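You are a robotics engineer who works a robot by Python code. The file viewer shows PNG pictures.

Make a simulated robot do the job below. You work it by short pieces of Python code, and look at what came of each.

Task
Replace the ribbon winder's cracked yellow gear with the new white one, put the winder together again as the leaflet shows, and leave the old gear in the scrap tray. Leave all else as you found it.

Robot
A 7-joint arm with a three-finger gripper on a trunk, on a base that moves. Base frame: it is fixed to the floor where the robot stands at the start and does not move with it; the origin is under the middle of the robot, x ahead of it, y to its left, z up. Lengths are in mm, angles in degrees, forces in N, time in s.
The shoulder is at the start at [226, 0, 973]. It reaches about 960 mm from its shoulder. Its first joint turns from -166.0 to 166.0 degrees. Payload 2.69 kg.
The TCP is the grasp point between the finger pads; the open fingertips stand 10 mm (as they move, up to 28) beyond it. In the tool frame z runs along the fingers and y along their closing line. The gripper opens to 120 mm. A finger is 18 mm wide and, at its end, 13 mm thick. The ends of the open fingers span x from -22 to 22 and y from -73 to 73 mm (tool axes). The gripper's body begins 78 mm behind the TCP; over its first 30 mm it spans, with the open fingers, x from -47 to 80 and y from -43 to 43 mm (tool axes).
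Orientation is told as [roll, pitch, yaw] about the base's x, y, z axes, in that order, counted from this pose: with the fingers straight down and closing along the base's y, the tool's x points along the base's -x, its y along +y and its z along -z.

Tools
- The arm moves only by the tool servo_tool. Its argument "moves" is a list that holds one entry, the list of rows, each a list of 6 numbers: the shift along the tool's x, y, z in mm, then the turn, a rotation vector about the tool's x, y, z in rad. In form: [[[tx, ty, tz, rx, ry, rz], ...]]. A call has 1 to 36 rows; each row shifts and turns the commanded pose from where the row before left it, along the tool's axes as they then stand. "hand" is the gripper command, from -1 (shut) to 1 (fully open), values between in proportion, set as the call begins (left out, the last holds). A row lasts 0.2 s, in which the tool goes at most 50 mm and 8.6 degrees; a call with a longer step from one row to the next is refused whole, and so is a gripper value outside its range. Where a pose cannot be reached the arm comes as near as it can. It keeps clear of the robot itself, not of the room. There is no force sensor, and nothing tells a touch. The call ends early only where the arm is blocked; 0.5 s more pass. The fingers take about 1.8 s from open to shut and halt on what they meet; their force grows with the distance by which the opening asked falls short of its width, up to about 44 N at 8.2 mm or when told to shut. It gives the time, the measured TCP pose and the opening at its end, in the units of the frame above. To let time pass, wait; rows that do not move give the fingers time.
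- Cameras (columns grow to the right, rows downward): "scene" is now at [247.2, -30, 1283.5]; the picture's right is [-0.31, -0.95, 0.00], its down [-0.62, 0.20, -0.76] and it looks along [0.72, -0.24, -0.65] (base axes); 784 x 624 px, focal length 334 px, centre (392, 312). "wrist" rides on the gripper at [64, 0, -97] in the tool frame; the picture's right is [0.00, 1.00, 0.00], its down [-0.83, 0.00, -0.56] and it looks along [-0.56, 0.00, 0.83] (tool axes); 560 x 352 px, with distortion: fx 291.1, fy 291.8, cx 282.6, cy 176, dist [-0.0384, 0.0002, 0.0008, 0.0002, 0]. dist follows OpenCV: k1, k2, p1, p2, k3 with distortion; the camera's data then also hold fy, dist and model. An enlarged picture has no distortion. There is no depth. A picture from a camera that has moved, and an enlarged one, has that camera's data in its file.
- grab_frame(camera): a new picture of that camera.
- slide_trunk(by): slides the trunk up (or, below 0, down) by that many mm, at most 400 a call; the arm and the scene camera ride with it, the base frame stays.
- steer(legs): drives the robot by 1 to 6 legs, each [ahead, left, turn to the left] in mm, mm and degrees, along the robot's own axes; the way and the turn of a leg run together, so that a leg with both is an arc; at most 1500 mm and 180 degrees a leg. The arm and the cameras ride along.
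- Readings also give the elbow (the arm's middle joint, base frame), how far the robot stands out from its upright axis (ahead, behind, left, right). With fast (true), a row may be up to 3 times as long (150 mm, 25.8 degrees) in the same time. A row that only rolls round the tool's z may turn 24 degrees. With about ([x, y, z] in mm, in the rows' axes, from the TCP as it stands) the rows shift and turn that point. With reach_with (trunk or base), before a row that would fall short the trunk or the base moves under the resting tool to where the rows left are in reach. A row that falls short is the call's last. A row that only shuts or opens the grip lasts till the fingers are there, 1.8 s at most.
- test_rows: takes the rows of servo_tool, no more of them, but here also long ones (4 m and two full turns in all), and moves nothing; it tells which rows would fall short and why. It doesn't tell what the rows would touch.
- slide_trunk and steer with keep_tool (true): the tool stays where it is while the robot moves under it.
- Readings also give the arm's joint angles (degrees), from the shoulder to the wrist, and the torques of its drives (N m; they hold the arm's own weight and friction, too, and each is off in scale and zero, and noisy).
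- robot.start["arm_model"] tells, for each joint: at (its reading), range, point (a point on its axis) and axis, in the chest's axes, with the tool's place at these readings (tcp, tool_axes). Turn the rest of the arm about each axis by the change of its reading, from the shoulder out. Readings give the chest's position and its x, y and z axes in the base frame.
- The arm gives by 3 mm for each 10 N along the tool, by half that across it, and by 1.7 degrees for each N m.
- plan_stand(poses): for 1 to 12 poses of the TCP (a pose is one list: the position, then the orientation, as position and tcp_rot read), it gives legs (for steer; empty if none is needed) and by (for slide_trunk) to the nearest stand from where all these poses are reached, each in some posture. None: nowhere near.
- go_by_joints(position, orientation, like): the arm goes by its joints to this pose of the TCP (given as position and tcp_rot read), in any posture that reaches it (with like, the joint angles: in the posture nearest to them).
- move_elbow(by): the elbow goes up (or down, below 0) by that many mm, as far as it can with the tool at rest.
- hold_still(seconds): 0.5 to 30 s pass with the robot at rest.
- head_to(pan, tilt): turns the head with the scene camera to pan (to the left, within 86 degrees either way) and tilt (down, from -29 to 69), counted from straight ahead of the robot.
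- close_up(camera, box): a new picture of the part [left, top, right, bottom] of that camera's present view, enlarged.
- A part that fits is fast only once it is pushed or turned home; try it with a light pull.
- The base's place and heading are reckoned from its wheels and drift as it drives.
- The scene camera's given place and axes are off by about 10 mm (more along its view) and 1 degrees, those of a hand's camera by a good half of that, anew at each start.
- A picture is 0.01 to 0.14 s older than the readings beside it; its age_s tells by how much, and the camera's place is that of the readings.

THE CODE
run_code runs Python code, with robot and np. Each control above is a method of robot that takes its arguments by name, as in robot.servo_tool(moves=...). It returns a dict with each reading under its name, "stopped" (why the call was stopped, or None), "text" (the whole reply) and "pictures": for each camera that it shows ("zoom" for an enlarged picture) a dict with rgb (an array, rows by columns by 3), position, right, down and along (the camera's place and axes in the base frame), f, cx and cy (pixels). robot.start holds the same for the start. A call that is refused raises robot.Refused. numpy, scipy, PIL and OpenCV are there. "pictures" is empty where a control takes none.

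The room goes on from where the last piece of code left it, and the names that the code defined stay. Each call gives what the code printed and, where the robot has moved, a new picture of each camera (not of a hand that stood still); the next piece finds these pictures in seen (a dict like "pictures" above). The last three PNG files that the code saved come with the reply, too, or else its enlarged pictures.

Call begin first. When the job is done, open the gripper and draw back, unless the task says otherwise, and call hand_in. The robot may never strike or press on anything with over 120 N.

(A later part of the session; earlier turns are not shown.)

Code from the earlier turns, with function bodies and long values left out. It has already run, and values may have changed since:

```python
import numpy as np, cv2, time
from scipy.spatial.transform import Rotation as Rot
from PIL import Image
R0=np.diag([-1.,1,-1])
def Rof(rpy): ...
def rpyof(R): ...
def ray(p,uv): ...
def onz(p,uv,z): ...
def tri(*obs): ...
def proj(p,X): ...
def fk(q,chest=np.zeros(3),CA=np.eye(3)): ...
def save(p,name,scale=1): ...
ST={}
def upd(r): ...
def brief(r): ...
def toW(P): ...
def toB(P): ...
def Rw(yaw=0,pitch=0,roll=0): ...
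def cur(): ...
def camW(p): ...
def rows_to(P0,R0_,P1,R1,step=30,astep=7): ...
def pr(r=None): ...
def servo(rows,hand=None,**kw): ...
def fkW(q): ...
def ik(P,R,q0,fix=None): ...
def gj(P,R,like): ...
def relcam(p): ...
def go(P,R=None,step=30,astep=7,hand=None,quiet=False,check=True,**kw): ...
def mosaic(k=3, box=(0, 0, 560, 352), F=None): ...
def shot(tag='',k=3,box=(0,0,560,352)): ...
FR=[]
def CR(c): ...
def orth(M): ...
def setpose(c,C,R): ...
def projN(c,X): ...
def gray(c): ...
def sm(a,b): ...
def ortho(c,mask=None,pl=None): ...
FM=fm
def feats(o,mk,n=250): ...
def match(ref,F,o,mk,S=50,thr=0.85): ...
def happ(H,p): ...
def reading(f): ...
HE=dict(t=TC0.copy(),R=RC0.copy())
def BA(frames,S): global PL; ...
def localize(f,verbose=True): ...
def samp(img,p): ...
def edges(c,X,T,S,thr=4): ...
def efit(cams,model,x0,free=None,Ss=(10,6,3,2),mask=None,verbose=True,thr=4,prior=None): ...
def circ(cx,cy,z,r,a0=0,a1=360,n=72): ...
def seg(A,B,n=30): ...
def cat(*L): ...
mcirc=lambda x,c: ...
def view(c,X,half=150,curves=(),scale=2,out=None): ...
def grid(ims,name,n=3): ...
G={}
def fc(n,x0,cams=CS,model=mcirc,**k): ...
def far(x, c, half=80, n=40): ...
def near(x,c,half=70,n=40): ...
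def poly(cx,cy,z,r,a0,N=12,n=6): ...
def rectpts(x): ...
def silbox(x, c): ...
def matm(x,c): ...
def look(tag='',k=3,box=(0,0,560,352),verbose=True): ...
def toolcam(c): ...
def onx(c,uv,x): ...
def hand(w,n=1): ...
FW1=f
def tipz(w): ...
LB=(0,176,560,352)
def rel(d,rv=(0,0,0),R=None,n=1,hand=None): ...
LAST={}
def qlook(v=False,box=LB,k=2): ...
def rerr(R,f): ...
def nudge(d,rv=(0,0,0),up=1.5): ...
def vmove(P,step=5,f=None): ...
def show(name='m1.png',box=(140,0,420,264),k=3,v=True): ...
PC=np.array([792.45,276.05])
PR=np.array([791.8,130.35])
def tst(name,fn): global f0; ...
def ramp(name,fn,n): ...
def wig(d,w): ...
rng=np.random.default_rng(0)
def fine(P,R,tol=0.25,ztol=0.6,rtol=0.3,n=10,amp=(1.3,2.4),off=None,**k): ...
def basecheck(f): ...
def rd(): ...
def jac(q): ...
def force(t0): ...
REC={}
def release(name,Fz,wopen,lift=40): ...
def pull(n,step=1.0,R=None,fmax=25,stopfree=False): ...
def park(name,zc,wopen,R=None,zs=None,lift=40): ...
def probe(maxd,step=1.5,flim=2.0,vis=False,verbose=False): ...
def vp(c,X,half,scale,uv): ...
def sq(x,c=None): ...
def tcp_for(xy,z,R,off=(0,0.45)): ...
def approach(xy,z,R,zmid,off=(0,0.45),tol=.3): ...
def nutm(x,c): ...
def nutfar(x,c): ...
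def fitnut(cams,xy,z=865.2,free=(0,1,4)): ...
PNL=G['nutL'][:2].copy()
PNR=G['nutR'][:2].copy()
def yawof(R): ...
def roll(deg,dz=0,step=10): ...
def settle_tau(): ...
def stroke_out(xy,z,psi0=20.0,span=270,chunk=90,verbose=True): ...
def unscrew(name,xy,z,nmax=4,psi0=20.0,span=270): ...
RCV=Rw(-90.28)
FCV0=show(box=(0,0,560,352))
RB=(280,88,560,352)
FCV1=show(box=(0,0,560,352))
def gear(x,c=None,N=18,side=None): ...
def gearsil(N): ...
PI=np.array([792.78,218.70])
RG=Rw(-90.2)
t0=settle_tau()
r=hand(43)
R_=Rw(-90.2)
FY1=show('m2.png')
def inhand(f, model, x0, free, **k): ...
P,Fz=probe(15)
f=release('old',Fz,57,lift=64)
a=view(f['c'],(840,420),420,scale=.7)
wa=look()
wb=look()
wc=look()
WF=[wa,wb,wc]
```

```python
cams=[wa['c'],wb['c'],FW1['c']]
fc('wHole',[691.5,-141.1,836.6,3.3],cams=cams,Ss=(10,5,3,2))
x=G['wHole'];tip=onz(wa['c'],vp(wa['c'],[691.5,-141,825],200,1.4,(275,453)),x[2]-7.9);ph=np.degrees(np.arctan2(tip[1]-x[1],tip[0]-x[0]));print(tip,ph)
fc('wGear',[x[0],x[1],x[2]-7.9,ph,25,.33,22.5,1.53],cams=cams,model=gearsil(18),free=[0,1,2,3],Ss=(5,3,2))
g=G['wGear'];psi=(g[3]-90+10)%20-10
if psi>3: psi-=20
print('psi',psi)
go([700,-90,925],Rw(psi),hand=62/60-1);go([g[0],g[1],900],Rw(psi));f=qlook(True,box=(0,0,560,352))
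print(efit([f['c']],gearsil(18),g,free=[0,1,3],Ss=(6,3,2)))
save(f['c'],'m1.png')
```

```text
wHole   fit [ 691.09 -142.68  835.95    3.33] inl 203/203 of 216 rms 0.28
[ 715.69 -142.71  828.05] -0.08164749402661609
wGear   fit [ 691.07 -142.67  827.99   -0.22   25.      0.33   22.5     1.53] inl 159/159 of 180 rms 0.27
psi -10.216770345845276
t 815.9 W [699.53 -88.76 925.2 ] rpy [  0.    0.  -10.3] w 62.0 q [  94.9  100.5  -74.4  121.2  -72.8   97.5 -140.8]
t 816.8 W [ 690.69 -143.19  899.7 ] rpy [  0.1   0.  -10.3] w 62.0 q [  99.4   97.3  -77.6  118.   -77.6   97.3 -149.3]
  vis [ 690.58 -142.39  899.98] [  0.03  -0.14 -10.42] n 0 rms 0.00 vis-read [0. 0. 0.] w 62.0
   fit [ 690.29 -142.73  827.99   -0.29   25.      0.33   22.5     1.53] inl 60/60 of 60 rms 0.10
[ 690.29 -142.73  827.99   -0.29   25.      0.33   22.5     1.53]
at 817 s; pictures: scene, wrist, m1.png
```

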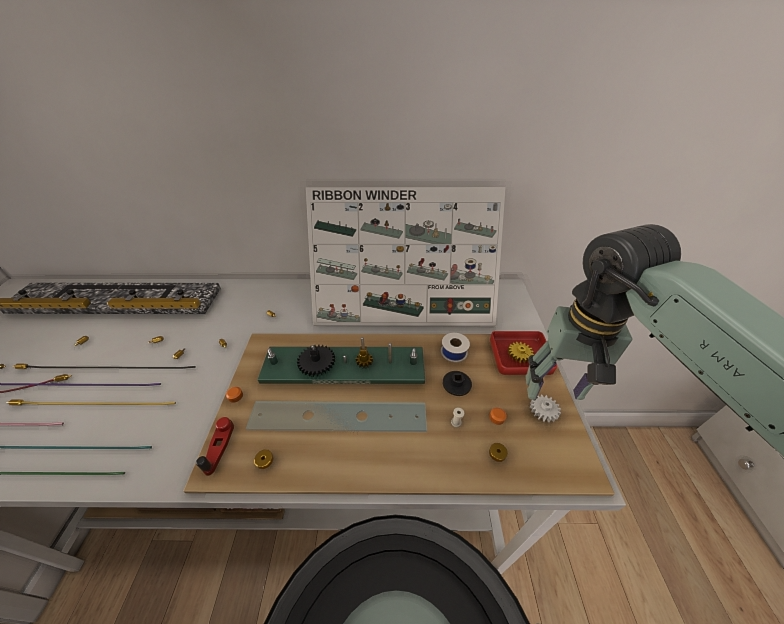

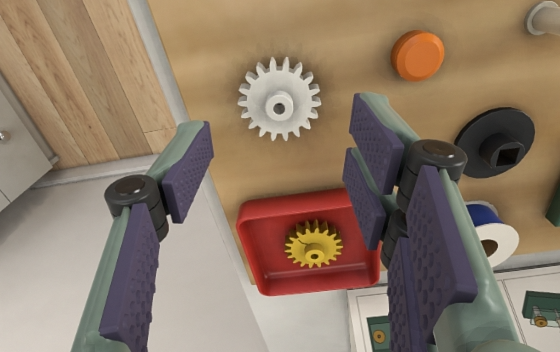

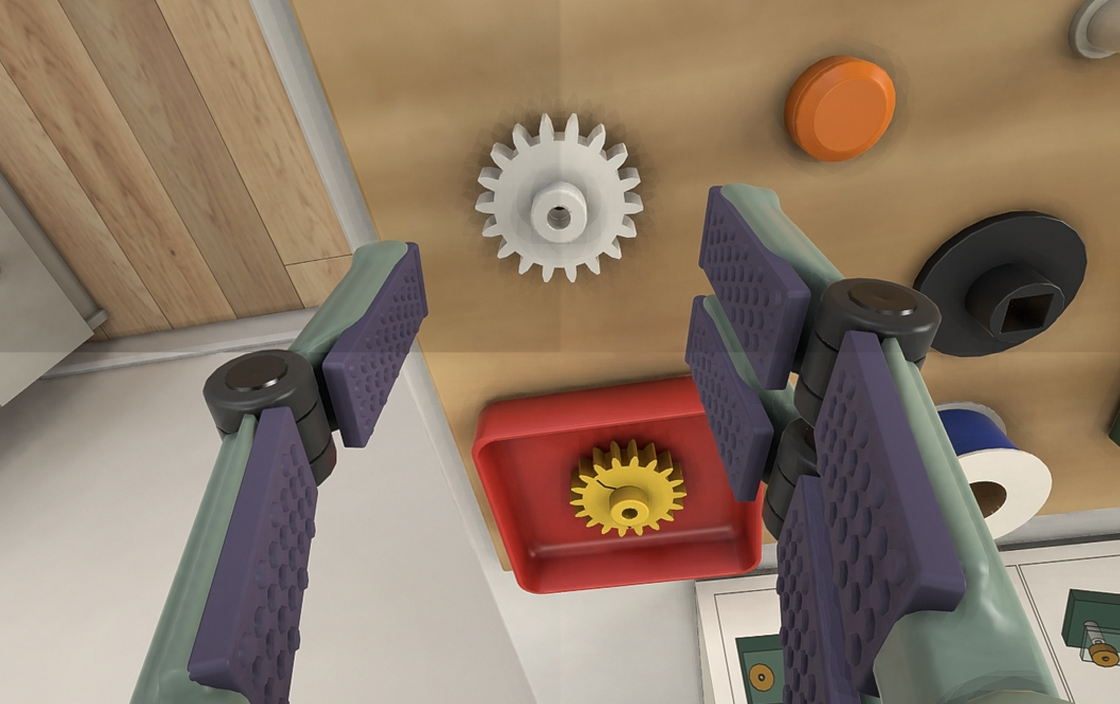

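```python
CB=(140,30,420,206)
def tl(f,X): return R0@f['Rv'].T@(np.array(X,float)-f['Pv'])   # world -> tool-level frame
def cshot(box=CB,k=4):
    f=shot('',k,box);FR.pop();f['Pm'],f['Rm']=reading(f);f['Pv'],f['Rv'],f['n']=f['Pm'],f['Rm'],0
    f['c']=setpose(f['cam'],f['Pm']+f['Rm']@HE['t'],f['Rm']@HE['R']);return f
def align(mk,x0,target,free,tol=.3,ztol=.6,n=6,Ss=(16,10,5,3,2),iph=None,ph=None,**k):
    x=np.array(x0,float);cnt=np.zeros(3)
    for i in range(n+1):
        f=cshot();x,c=inhand(f,mk(),x,free,Ss=Ss,verbose=(i==0),**k);e=x[:3]-np.array(target)
        bad=np.abs(e)>np.array([tol,tol,ztol]);ea=0 if iph is None else x[iph]-ph
        if not(bad.any() or abs(ea)>.6) or i==n: break
        if np.linalg.norm(e)>8: raise RuntimeError('far %s'%e)
        d=np.zeros(3);w=np.zeros(3)
        for a in range(3):
            if not bad[a]: continue
            if abs(e[a])>0.8 or a==2: d[a]=e[a]
            else: cnt[a]+=1;d[a]=e[a]/(1+0.5*cnt[a]);w[a]=rng.uniform(1.3,2)*rng.choice([-1,1])
        ra=ea if abs(ea)>.6 else 0
        rows=[list(map(float,R0@(d+w)))+[0.,0.,float(-np.radians(ra))]]
        if w.any(): rows.append(list(map(float,R0@-w))+[0.,0,0])
        servo(rows);x[:3]-=d
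        if iph is not None: x[iph]-=ra
    print('  aligned',x,'it',i);return x,c
vmove(tcp_for([690.29,-142.73],866,Rw(psi),(-.2,.9)),step=8)
x,c=align(lambda:gearsil(18),[.2,.9,-38,90,25,.33,22.5,1.53],[.2,.9,-38],[0,1,2,3],tol=.7,ztol=1.5,iph=3,ph=90,Ss=(10,5,3,2))
rel([0,0,x[2]+17.8],n=4);x[2]=-17.8
x,c=align(lambda:gearsil(18),x,[.2,.9,-17.8],[0,1,2,3],iph=3,ph=90,Ss=(10,5,3,2))
view(c,x[:3],330,[gear(x)],scale=1.2,out='m1.png');print(rd()[0])
```

```text
fit [  0.15   1.24 -39.18  90.13  25.     0.33  22.5    1.53] inl 55/55 of 60 rms 0.09
  aligned [  0.15   1.24 -39.18  90.13  25.     0.33  22.5    1.53] it 0
   fit [  0.35   1.1  -17.5   90.12  25.     0.33  22.5    1.53] inl 57/57 of 60 rms 0.14
  aligned [  0.35   1.1  -17.5   90.12  25.     0.33  22.5    1.53] it 0
[ 689.71 -144.08  845.17]
at 821 s; pictures: scene, wrist, m1.png
```

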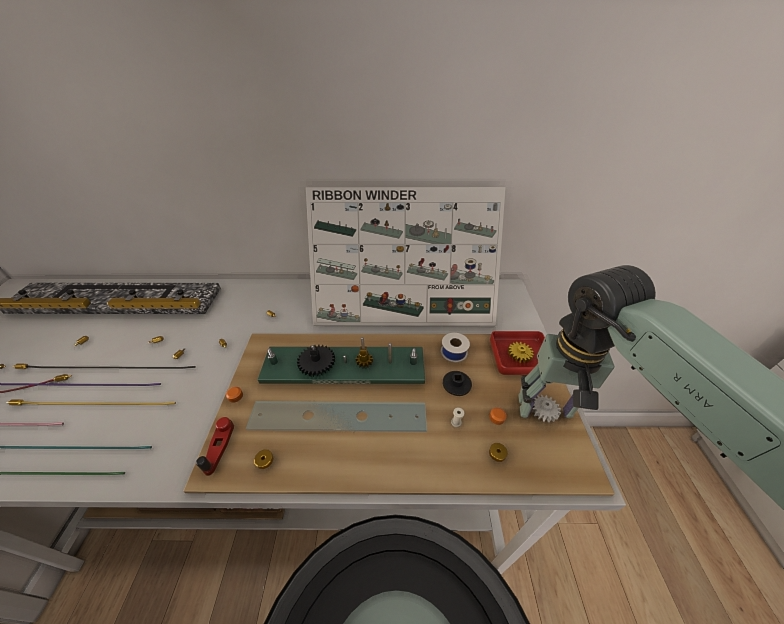

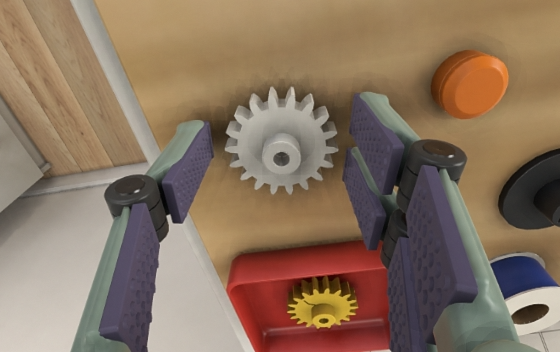

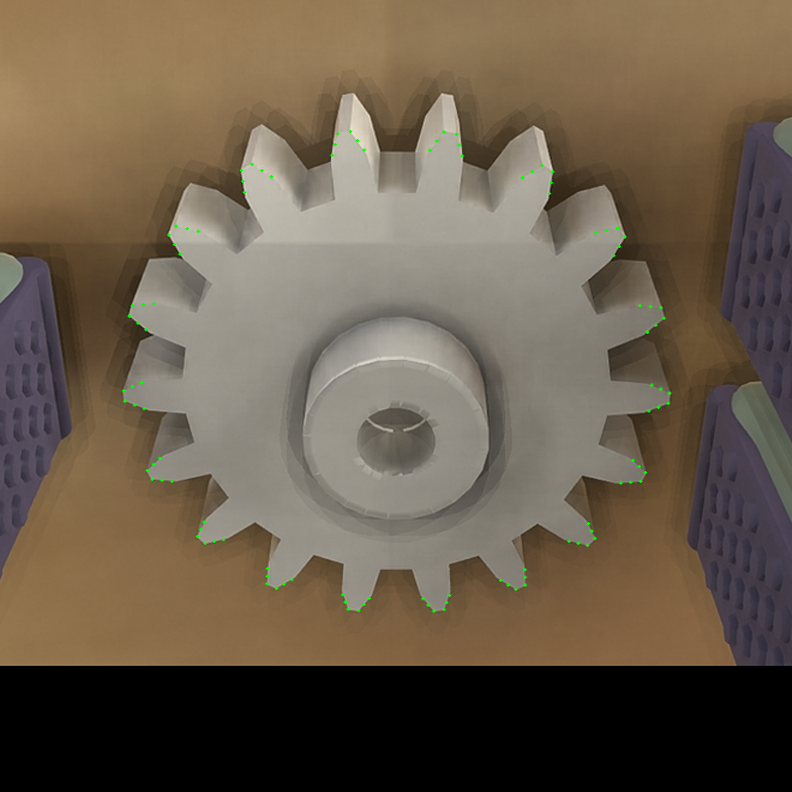

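```python
t0=settle_tau();r=hand(42);pr(r);print(force(t0))
rel([0,0,6],n=3);settle_tau();print(force(t0));rel([0,0,100],n=10)
sc=robot.close_up(camera='scene',box=[490,360,600,448])['pictures']['zoom'];save(sc,'m2.png')
go([PI[0]-1,PI[1],950],RG,step=20)
f=show('m1.png');FWH=f
xg,c=inhand(f,gearsil(18),[.3,.9,-17.5,90,25,.33,22.5,1.53],[0,1,2,3],Ss=(8,5,3,2))
xh,c=inhand(f,mcirc,[xg[0],xg[1],xg[2]+7.9,3.32],[0,1],Ss=(4,3,2))
```

```text
t 823.1 W [ 689.85 -143.51  845.4 ] rpy [  0.   -0.2 -10.4] w 47.8 q [ 100.    93.6  -83.8  120.1  -83.9   93.5 -149. ]
[0.35 0.09 0.19]
[-0.06  0.34  0.35]
t 831.2 W [790.27 219.99 952.5 ] rpy [  0.1   0.  -90.1] w 47.8 q [ 46.9 109.  -78.3 112.1 -68.2  93.2 -21.9]
  vis [790.9  219.58 950.56] [ -0.3   -0.03 -90.19] n 81 rms 0.13 vis-read [-0.02 -0.39 -1.14] w 47.8
   fit [  0.29   0.84 -17.49  90.08  25.     0.33  22.5    1.53] inl 55/55 of 60 rms 0.14
   fit [ 0.37  0.84 -9.59  3.32] inl 70/70 of 72 rms 0.15
at 832 s; pictures: scene, wrist, m2.png, m1.png
```

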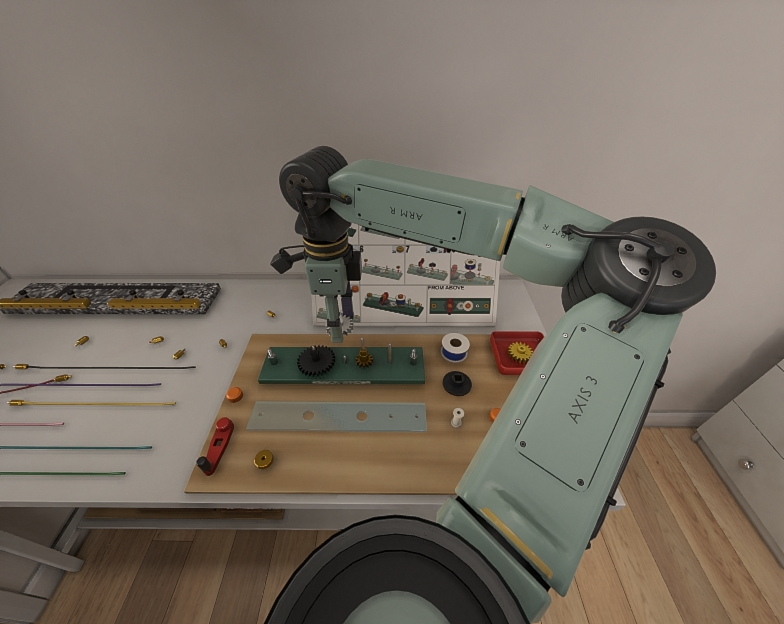

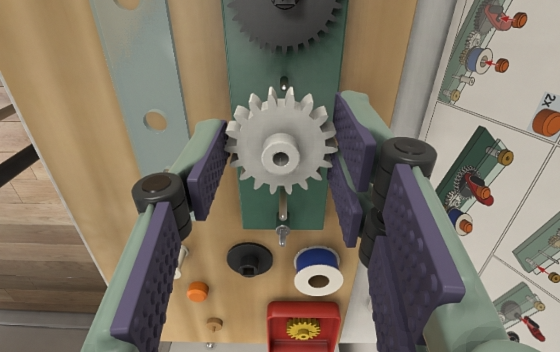

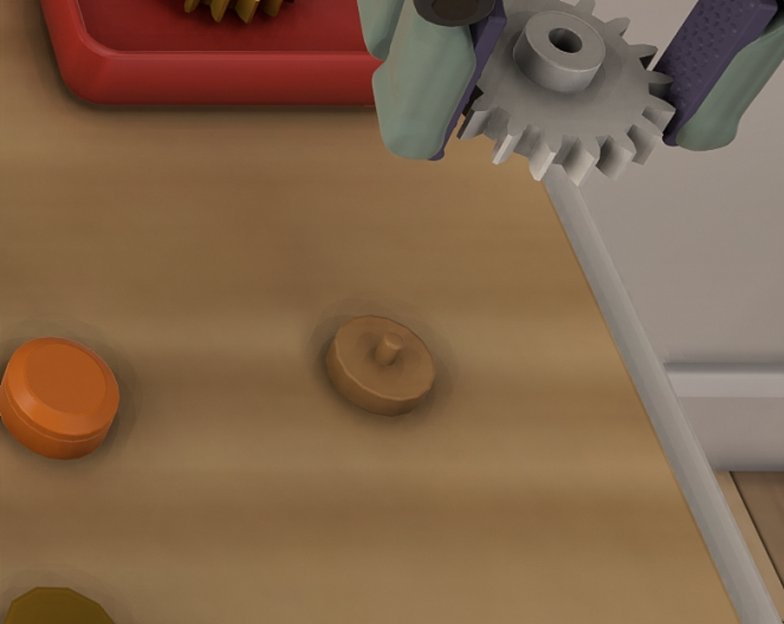

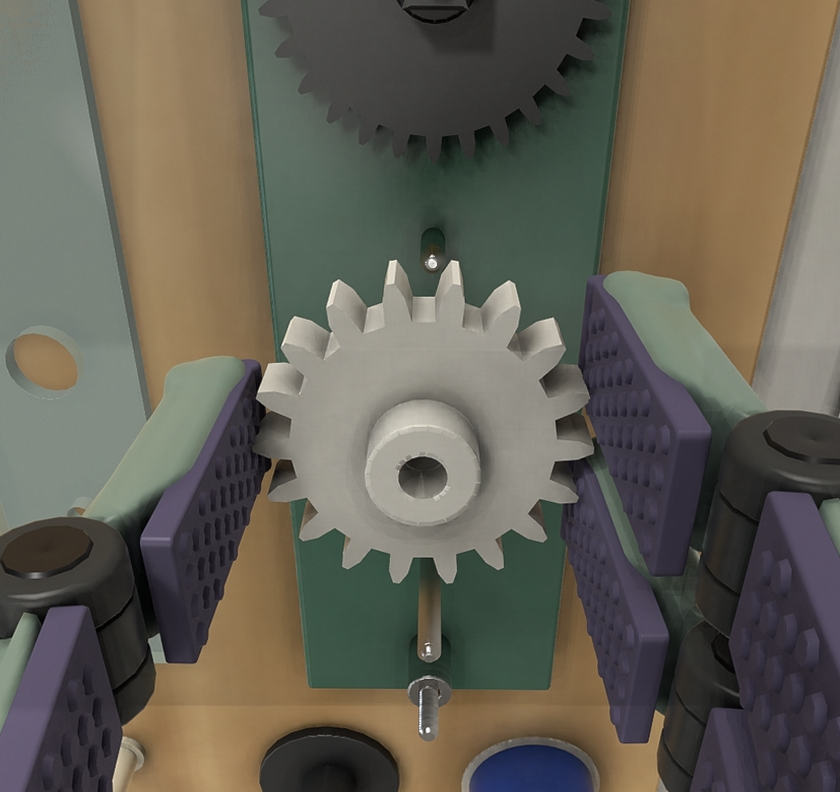

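```python
def insert(ztarget,step=1.5,flim=3.0,vis=True,box=LB,lat=6):
    get=(lambda:(lambda f:(f['Pv'],f['Rv']))(qlook(box=box))) if vis else rd
    P0,R=get();t0=ST['joint torques'].copy();zc=P0[2]
    while zc>ztarget+1e-6:
        s=min(step,max(1.0,zc-ztarget));r=rel([0,0,-s],R=R);zc-=s;P,_=get();F=force(t0)
        print('   cmd %.1f z %.2f'%(zc,P[2]),'dxy',P[:2]-P0[:2],'F',F.round(1))
        if F[2]>flim or np.abs(F[:2]).max()>lat or r.get('stopped'): break
    return P,F
OFF=np.array([-.3,.84,30.5])
vmove(tcp_for(PI,900,RG,OFF),step=8);fine([*PI,900-30.5],RG,tol=.5,ztol=1.5,off=OFF,box=RB)
rel([0,0,-22],R=RG,n=5);f=fine([*PI,878-30.5],RG,tol=.2,ztol=.9,off=OFF,box=RB)
P,F=insert(851.5,vis=False);f=show('m1.png')
print(efit([f['c']],gearsil(18),G['yGear'],free=[0,1,2,3],Ss=(8,5,3,2)))
```

```text
fine [791.94 218.71 899.3 ] [  0.18  -0.05 -90.16] err [-0.1   0.32  0.69] it 1 n 38 w 47.8
  fine [791.78 219.04 877.62] [  0.14  -0.03 -90.15] err [ 0.08 -0.02  0.37] it 1 n 29 w 47.8
   cmd 876.1 z 876.86 dxy [ 0.23 -0.82] F [ 0.2  0.2 -0.2]
   cmd 874.6 z 874.52 dxy [ 0.7  -0.12] F [ 0.  -0.  -0.3]
   cmd 873.1 z 873.56 dxy [ 0.52 -0.51] F [0.1 0.1 0. ]
   cmd 871.6 z 872.32 dxy [0.37 0.03] F [ 0.5 -0.  -0.4]
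   cmd 870.1 z 870.69 dxy [-0.7  -0.23] F [ 0.6  0.2 -0.8]
   cmd 868.6 z 867.85 dxy [ 0.91 -0.91] F [ 0.4 -0.1 -0.2]
   cmd 867.1 z 867.81 dxy [ 0.98 -0.1 ] F [ 0.4  0.1 -0.5]
   cmd 865.6 z 866.11 dxy [1.05 0.29] F [ 0.6  0.  -0.5]
   cmd 864.1 z 864.57 dxy [ 0.56 -0.06] F [ 0.8  0.2 -0.5]
   cmd 862.6 z 863.51 dxy [ 0.74 -0.57] F [ 0.6  0.4 -0.6]
   cmd 861.1 z 862.26 dxy [ 0.47 -0.24] F [ 0.5  0.2 -0.3]
   cmd 859.6 z 860.18 dxy [ 0.71 -0.71] F [ 0.8  0.2 -0.4]
   cmd 858.1 z 859.78 dxy [ 0.39 -0.72] F [ 0.5 -0.   0.2]
   cmd 856.6 z 857.10 dxy [ 1.15 -0.49] F [ 0.7  0.2 -0.3]
   cmd 855.1 z 855.58 dxy [1.32 0.17] F [ 0.8  0.3 -0.4]
   cmd 853.6 z 853.95 dxy [ 1.59 -0.11] F [ 1.4  0.4 -0.6]
   cmd 852.1 z 852.50 dxy [ 0.27 -0.3 ] F [ 1.3 -0.1  0.4]
   cmd 851.1 z 852.51 dxy [0.23 0.19] F [ 1.  -0.6  4.5]
  vis [791.86 219.48 852.51] [  0.21  -0.01 -90.17] n 0 rms 0.00 vis-read [0. 0. 0.] w 47.8
   fit [792.78 219.35 835.32  -0.18  25.     0.33  22.5    1.53] inl 56/56 of 60 rms 0.18
[792.78 219.35 835.32  -0.18  25.     0.33  22.5    1.53]
at 857 s; pictures: scene, wrist, m1.png
```

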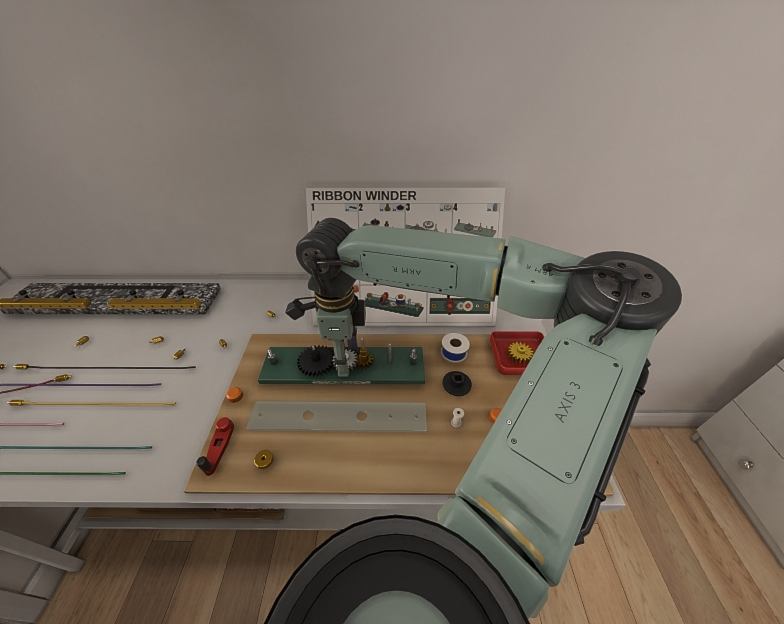

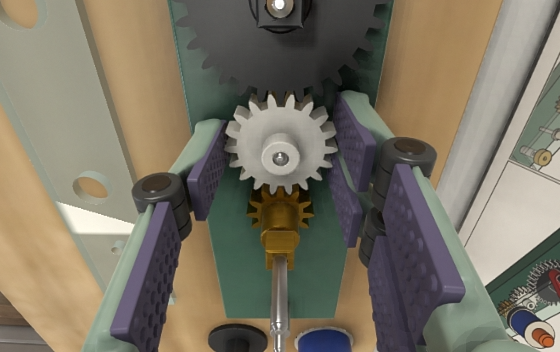

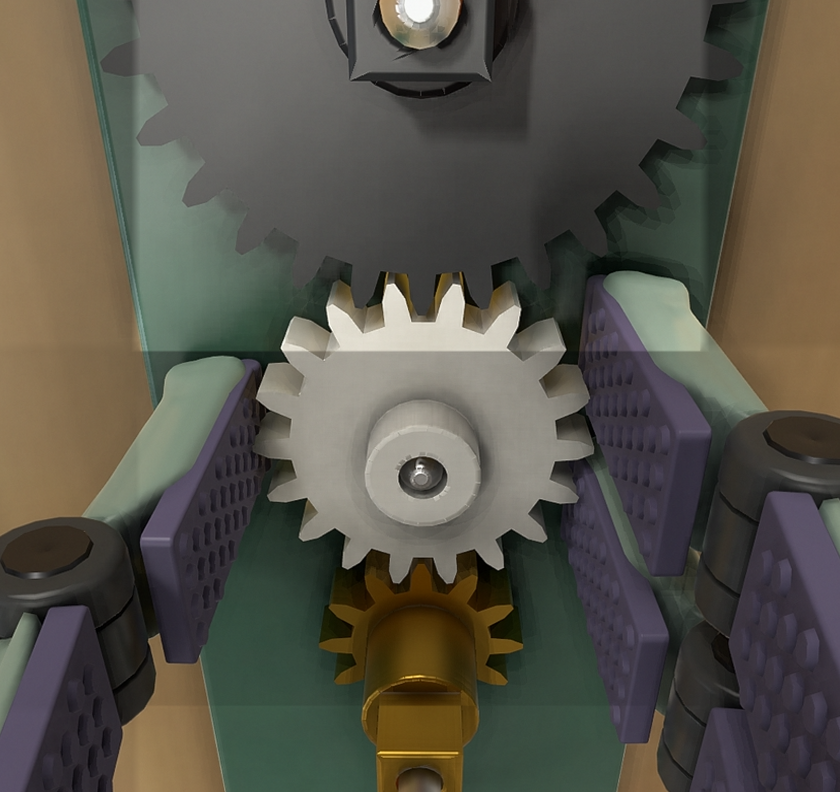

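```python
rel([0,0,1],R=RG);hand(52);hand(60);rel([0,0,72],R=RG,n=9)
go([792,190,925],Rw(-90),hand=1,quiet=True);fd=look()
go([800,219,920],Rw(0),quiet=True);fb=look()
go([740,310,925],Rw(0),quiet=True);fa=look()
go([795,335,925],Rw(0),quiet=True);fe=look()
go([740,130,925],Rw(0),quiet=True);fg=look()
go([800,100,925],Rw(0),quiet=True);fh=look()
cams=[f['c'] for f in(fd,fb,fa,fg)]
fc('wGear2',G['yGear'],cams=cams,model=gearsil(18),free=[0,1,2,3],Ss=(4,3,2));fc('wHole2',G['yHole'],cams=cams,Ss=(4,3,2));print(G['yGear'],G['yHole'])
allc=[f['c'] for f in(fd,fb,fa,fe,fg,fh)]
print('base',(efit(allc,silbox,G['base'],free=[0,1,5],Ss=(6,4,2),verbose=False,mask=FM)-G['base'])[[0,1,5]])
save(fb['c'],'m1.png')
grid([view(fa['c'],[*PNL,855],70,scale=3),view(fe['c'],[*PNL,855],70,scale=3),view(fg['c'],[*PNR,855],70,scale=3),view(fh['c'],[*PNR,855],70,scale=3),view(fg['c'],[*PR,870],70,scale=3),view(fh['c'],[*PR,870],70,scale=3),view(fa['c'],[*PC,870],70,scale=3),view(fe['c'],[*PC,870],70,scale=3)],'v.png',4)
```

```text
vis [791.44 191.1  926.58] [  0.11   0.05 -90.08] n 55 rms 0.06 vis-read [ 0.41 -0.27  0.29] w 119.7
  vis [801.25 217.99 919.94] [ 0.19 -0.14  0.05] n 101 rms 0.03 vis-read [-0.38  0.04  0.16] w 119.7
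  vis [741.89 309.81 925.29] [-0.24 -0.07 -0.01] n 78 rms 0.03 vis-read [ 0.08 -0.67  0.04] w 119.7
  vis [794.   334.63 925.37] [ 0.23  0.04 -0.05] n 63 rms 0.04 vis-read [-0.14 -0.86  0.35] w 119.7
  vis [740.21 129.54 924.96] [-0.11  0.36 -0.04] n 131 rms 0.03 vis-read [-0.43  0.14  0.  ] w 119.7
  vis [798.79  99.13 924.4 ] [-0.01 -0.03 -0.3 ] n 135 rms 0.06 vis-read [0.02 0.74 0.32] w 119.7
wGear2   fit [793.09 218.87 836.13  -0.12  25.     0.33  22.5    1.53] inl 180/180 of 228 rms 0.16
wHole2   fit [793.07 218.86 844.07   3.32] inl 277/277 of 288 rms 0.12
[792.8  218.69 836.14  -0.2   25.     0.33  22.5    1.53] [792.79 218.68 844.03   3.32]
base [0.48 0.15 0.08]
at 873 s; pictures: scene, wrist, m1.png, v.png
```

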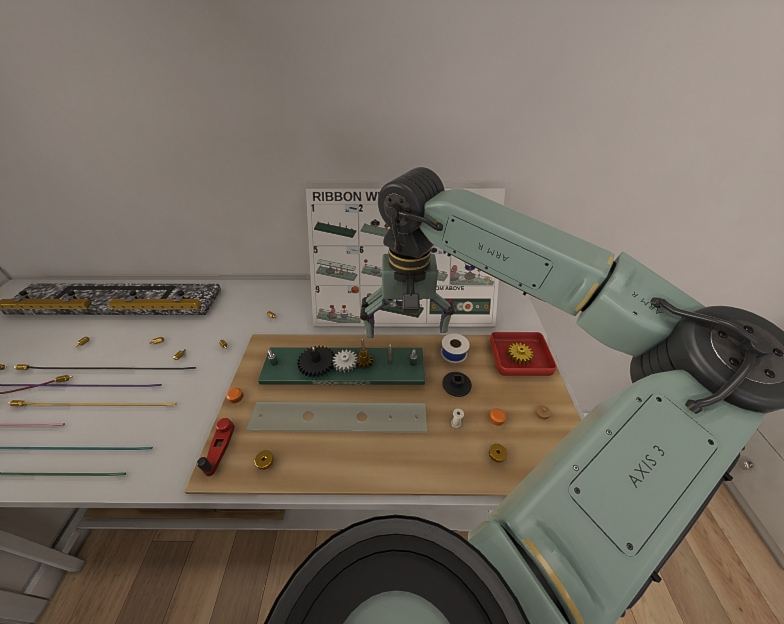

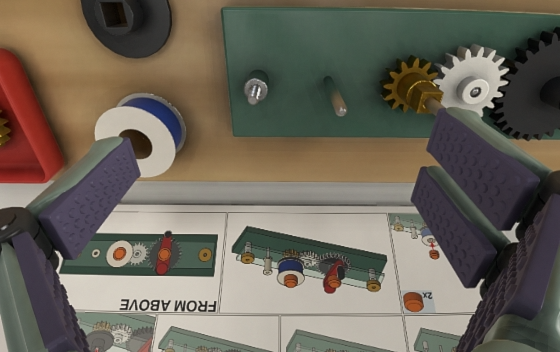

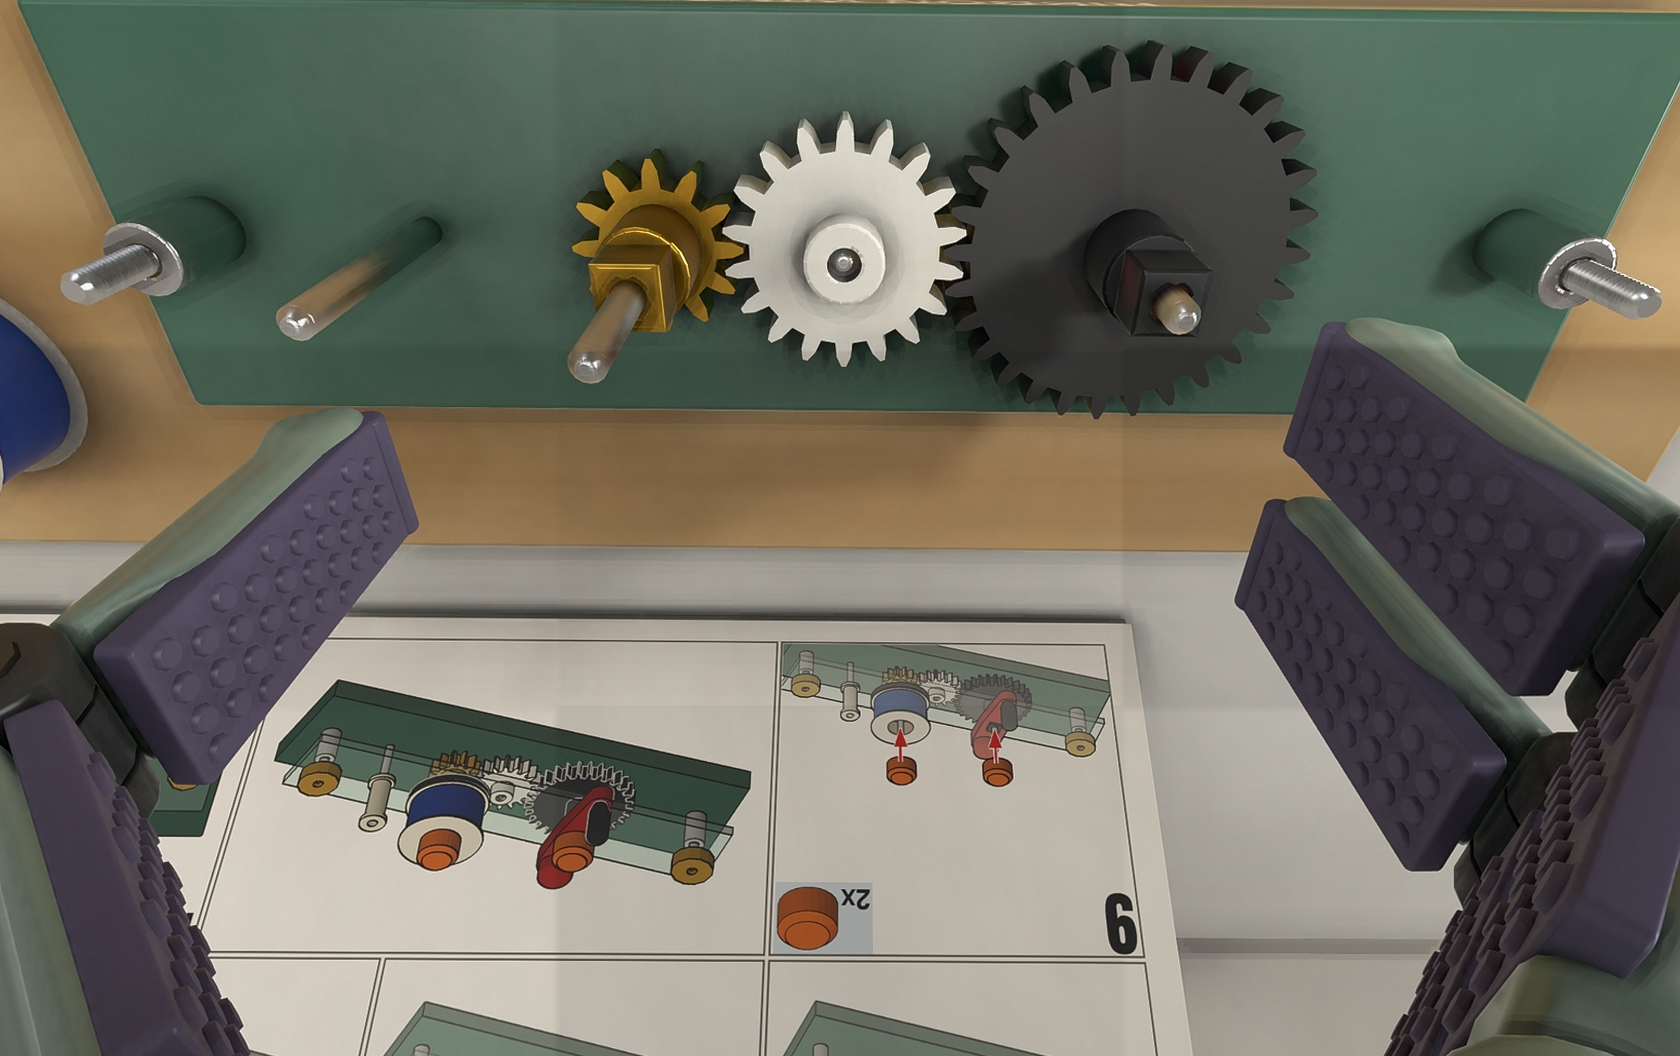

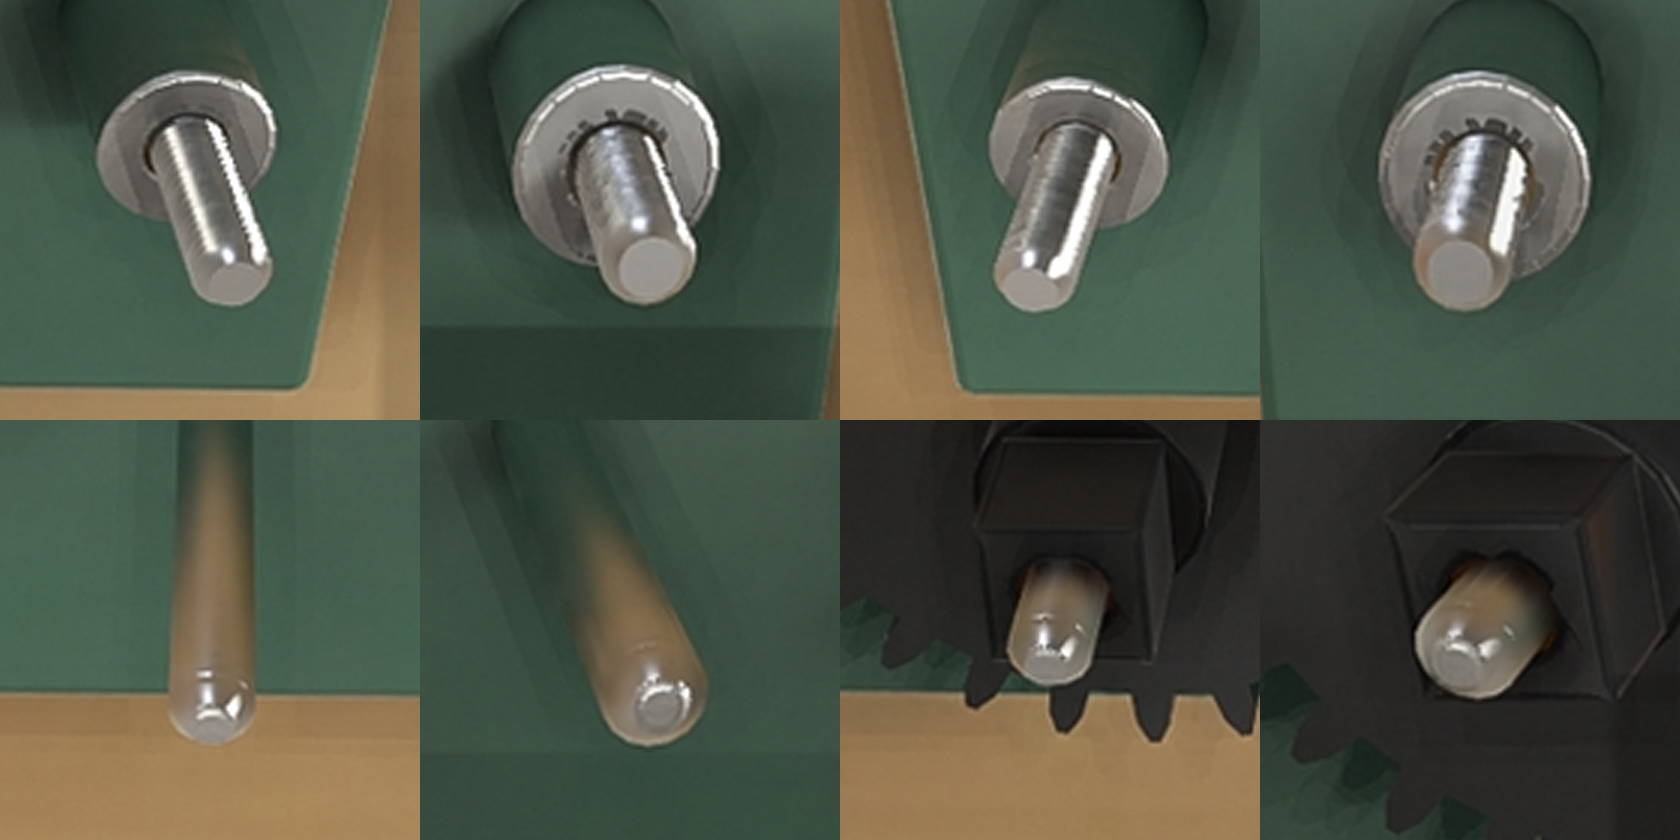

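```python
def t2(X,a,ua,b,ub): return tri((a['c'],vp(a['c'],X,70,3,ua)),(b['c'],vp(b['c'],X,70,3,ub)))
pL=t2([*PNL,855],fa,(232,283),fe,(231,266));pR=t2([*PNR,855],fg,(192,287),fh,(200,269));pRo=t2([*PR,870],fg,(211,305),fh,(240,288));pC=t2([*PC,870],fa,(209,241),fe,(197,238))
for p in(pL,pR,pRo,pC): print(*p)
fc('postL',[*pL[0],1.9],cams=[fa['c'],fe['c'],fb['c']],Ss=(2,2),thr=2);fc('postR',[*pR[0],1.9],cams=[fg['c'],fh['c']],Ss=(2,2),thr=2)
d=pL[0]-pR[0];print('len',np.linalg.norm(d[:2]),'yaw',-np.degrees(np.arctan2(d[0],d[1])),'mid',(pL[0]+pR[0])/2, 'old',np.linalg.norm(PNL-PNR),(PNL+PNR)/2)
# cover model with 6 degrees of freedom
def covR(x): return Rot.from_euler('xyz',[x[3],x[4],x[5]],degrees=True).as_matrix()
def covm(x,c):
    Rr=covR(x);o=np.array(x[:3]);hx,hy,th=26.93,154.68,5.75;L=[]
    cs=[(-1,-1),(-1,1),(1,1),(1,-1)]
    for k in range(4):
        A=np.array([cs[k][0]*hx,cs[k][1]*hy,0.]);B=np.array([cs[(k+1)%4][0]*hx,cs[(k+1)%4][1]*hy,0.])
        if (Rr.T@(c['position']-o)-A)@(A+B)>0: A[2]=B[2]=-th
        L.append(seg(o+Rr@A,o+Rr@B,150 if k%2==0 else 30))
    return cat(*L)
xc0,c=inhand(FCV0,covm,[0,0.3,-21,0,0,90],range(6),Ss=(8,5,3,2))
xc1,c1=inhand(FCV1,covm,xc0,range(6),Ss=(5,3,2))
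print('expected from world',tl(FCV0,G['cover2'][:3]))
view(c1,(840,528),528,[covm(xc1,c1)],scale=1,out='m1.png')
go([700,150,930],Rw(-60),quiet=True,hand=70/60-1);go([682,223,900],Rw(-90.5))
```

```text
[793.41 360.84 863.73] [0.12 0.12]
[792.36  84.5  863.65] [0.06 0.06]
[792.66 130.38 879.55] [0.05 0.05]
[792.66 276.24 873.26] [0.13 0.13]
postL   fit [793.32 360.89 864.03   1.94] inl 145/152 of 216 rms 0.18
postR   fit [792.46  84.43 863.84   1.97] inl 96/99 of 144 rms 0.23
len 276.3404362096408 yaw -0.2179718188197357 mid [792.89 222.67 863.69] old 276.4490717286002 [792.35 222.63]
   fit [  0.16   0.1  -21.22  -0.18  -0.08  89.97] inl 223/225 of 360 rms 0.13
   fit [  0.     0.08 -21.3   -0.24  -0.2   89.99] inl 216/218 of 360 rms 0.13
expected from world [  0.09  -0.02 -20.96]
t 876.9 W [682.43 222.39 898.4 ] rpy [ -0.   -0.2 -90.5] w 70.3 q [ 53.6 109.4 -78.9 134.3 -68.5  84.3  -8. ]
at 877 s; pictures: scene, wrist, m1.png
```

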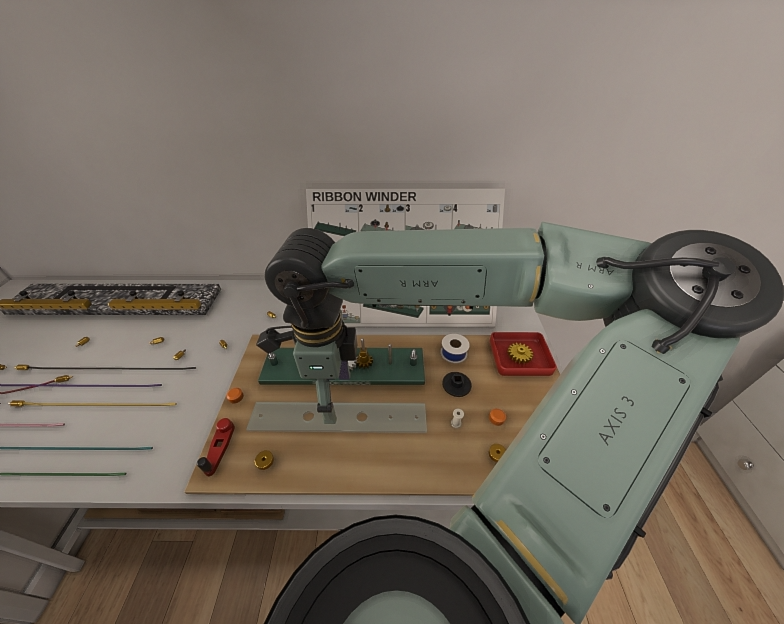

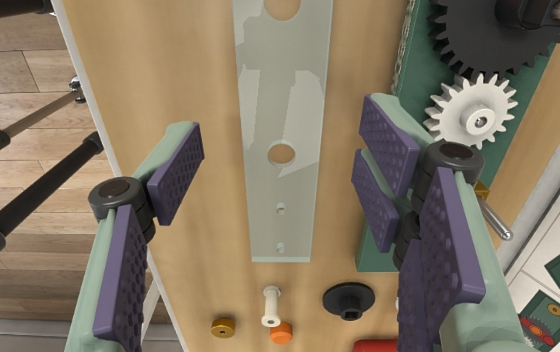

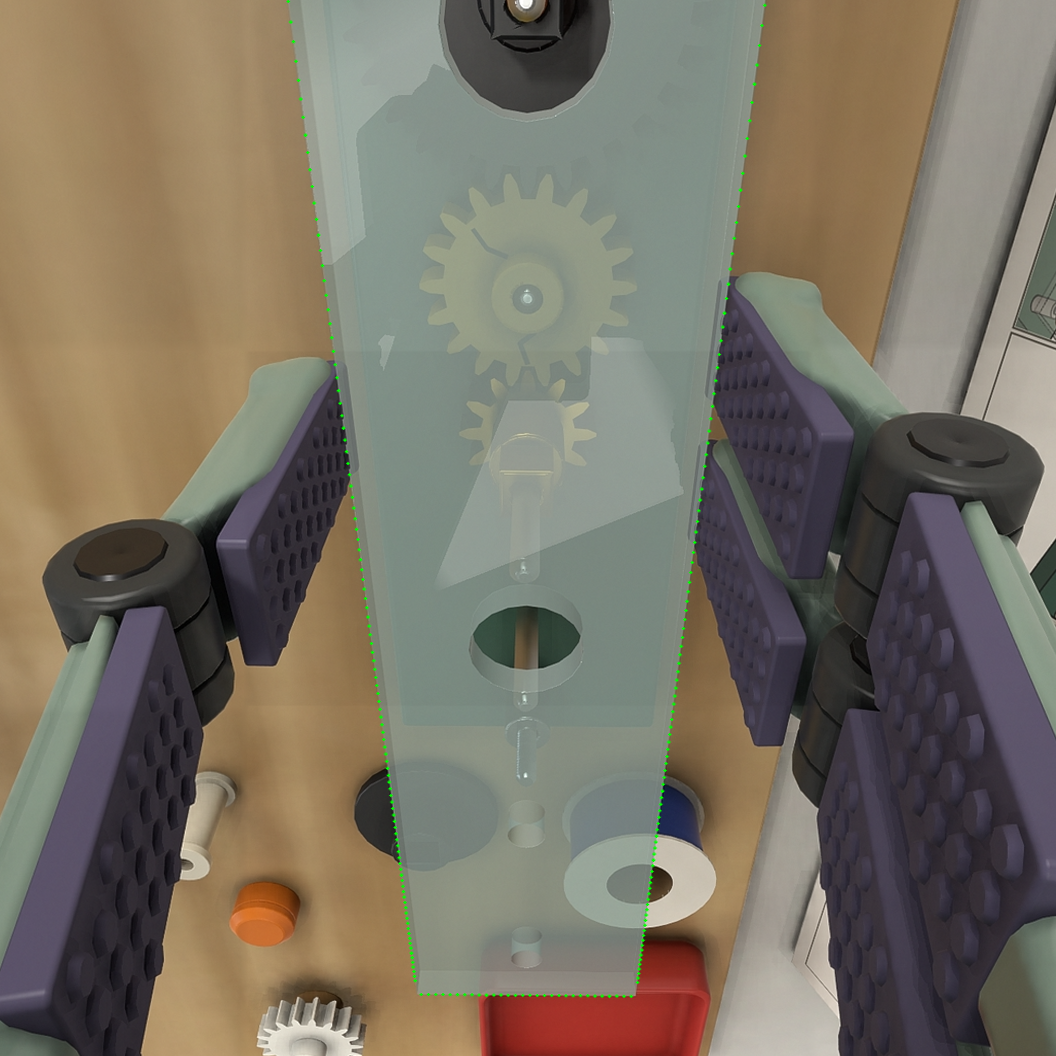

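```python
xr,_=inhand(REC['cover']['f'],covm,xc0,range(6),Ss=(10,5,3,2))
CB0=CB;
def cshot(box=None,k=4):
    box=box or CBX[0];k=CBX[1]
    f=shot('',k,box);FR.pop();f['Pm'],f['Rm']=reading(f);f['Pv'],f['Rv'],f['n']=f['Pm'],f['Rm'],0
    f['c']=setpose(f['cam'],f['Pm']+f['Rm']@HE['t'],f['Rm']@HE['R']);LAST['c']=f;return f
CBX=[(187,0,373,352),3]
go([682,222.6,850],Rw(-90.5),step=10)
P,_=rd();x=np.array([0,.2,-22-(P[2]-835.8),0,0,90])
x,c=align(lambda:covm,x,[0,.2,x[2]],range(6),tol=.6,ztol=2,iph=5,ph=90)
t0=settle_tau();rel([0,0,x[2]+21.6],n=4);x[2]=-21.6
x,c=align(lambda:covm,x,[0,.2,-21.4],range(6),tol=.5,ztol=.45,iph=5,ph=90,Ss=(10,5,3,2));print(rd()[0],force(t0))
view(c,(280,528),528,[covm(x,c)],scale=.8,out='m1.png')
```

```text
fit [  0.3    0.3  -22.96  -0.13   0.16  90.01] inl 234/234 of 360 rms 0.08
t 878.3 W [681.21 222.23 850.3 ] rpy [ -0.1   0.5 -90.8] w 70.3 q [ 52.6 106.7 -86.3 136.3 -75.6  80.1  -6.1]
   fit [  0.92   0.76 -36.68  -0.49  -0.11  90.26] inl 229/229 of 360 rms 0.09
  aligned [ -0.07   0.75 -36.7   -0.49  -0.17  90.26] it 1
   fit [  0.35   0.56 -21.42  -0.49  -0.13  90.27] inl 232/232 of 360 rms 0.08
  aligned [  0.35   0.56 -21.42  -0.49  -0.13  90.27] it 0
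[682.37 222.37 834.8 ] [ 0.59  0.26 -1.46]
at 883 s; pictures: scene, wrist, m1.png
```

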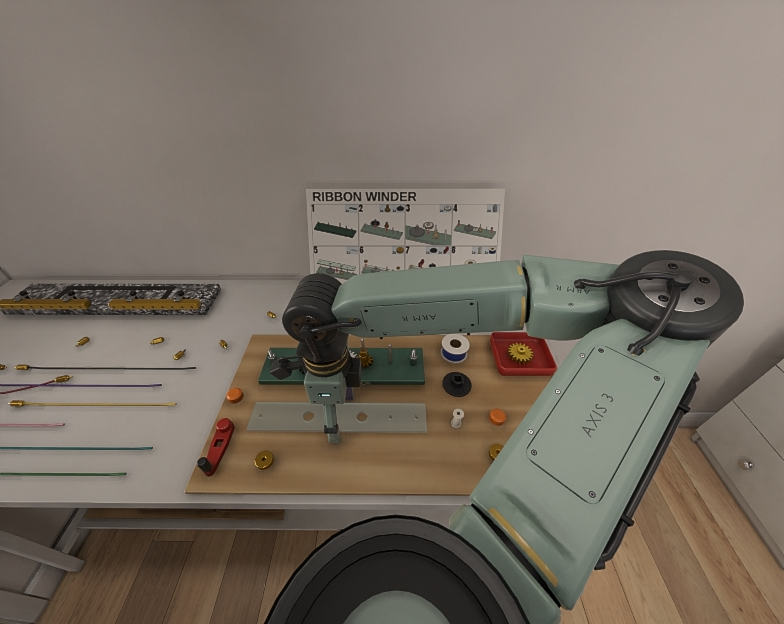

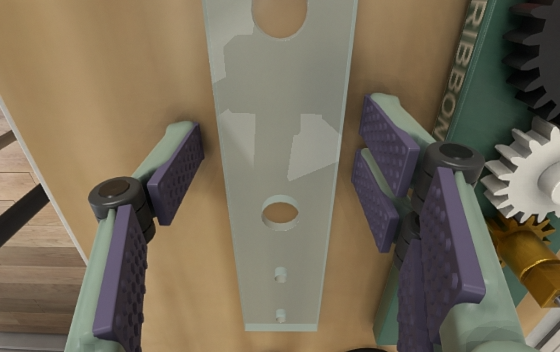

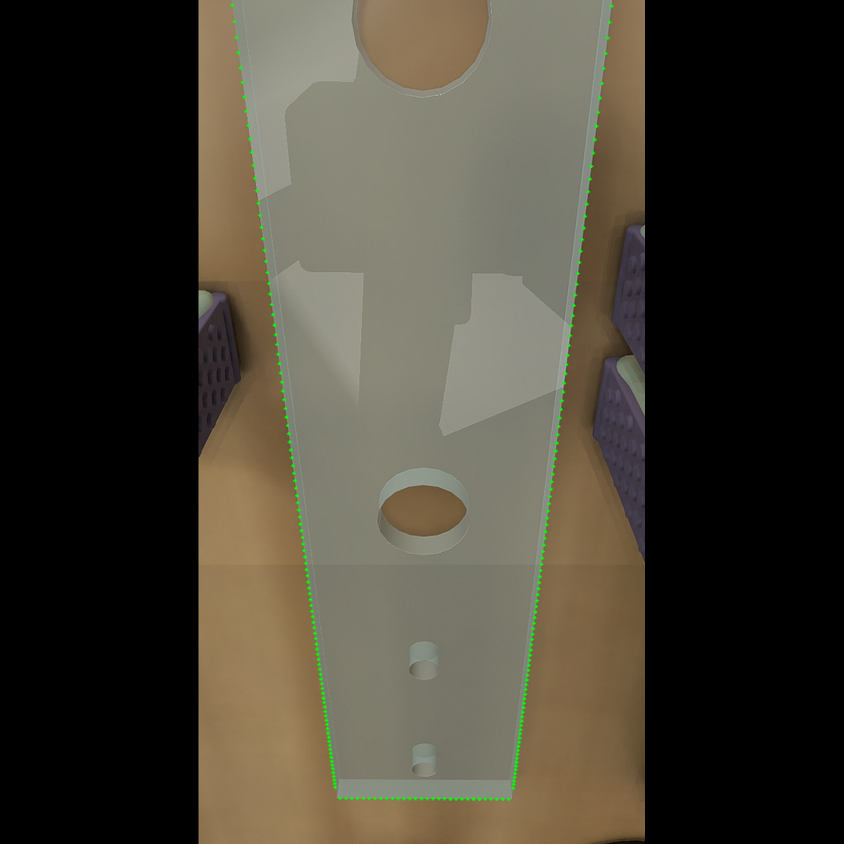

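```python
t0=settle_tau();r=hand(0);pr(r);print(force(t0))
rel([0,0,5],n=3);settle_tau();print(force(t0),ST['width']);rel([0,0,15],n=3)
x,c=inhand(cshot(),covm,[.3,.1,-22,-.3,0,90],range(6),Ss=(10,5,3,2))
rel([0,0,85],n=10);go([792.6,223,940],RCV,step=12)
f=show('m1.png',box=(0,0,560,352));xcv,c=inhand(f,covm,x,range(6),Ss=(6,3,2))
```

```text
t 884.7 W [683.15 221.38 836.7 ] rpy [  0.    0.4 -90.7] w 53.8 q [ 52.3 105.9 -88.6 136.7 -78.   79.   -5.6]
[ 0.41 -0.17  5.04]
[-0.3   0.08 -0.51] 53.8
   fit [  0.38   0.1  -23.02  -0.43   0.04  90.24] inl 224/224 of 360 rms 0.12
t 892.5 W [794.32 222.54 940.7 ] rpy [  0.3  -0.2 -90.4] w 53.8 q [ 46.  106.9 -78.7 112.3 -70.4  93.6 -21. ]
  vis [793.98 222.26 939.95] [  0.34  -0.06 -90.39] n 70 rms 0.04 vis-read [ 0.14 -0.35  0.11] w 53.8
   fit [  0.16   0.09 -23.    -0.49  -0.07  90.25] inl 219/219 of 360 rms 0.10
at 893 s; pictures: scene, wrist, m1.png
```

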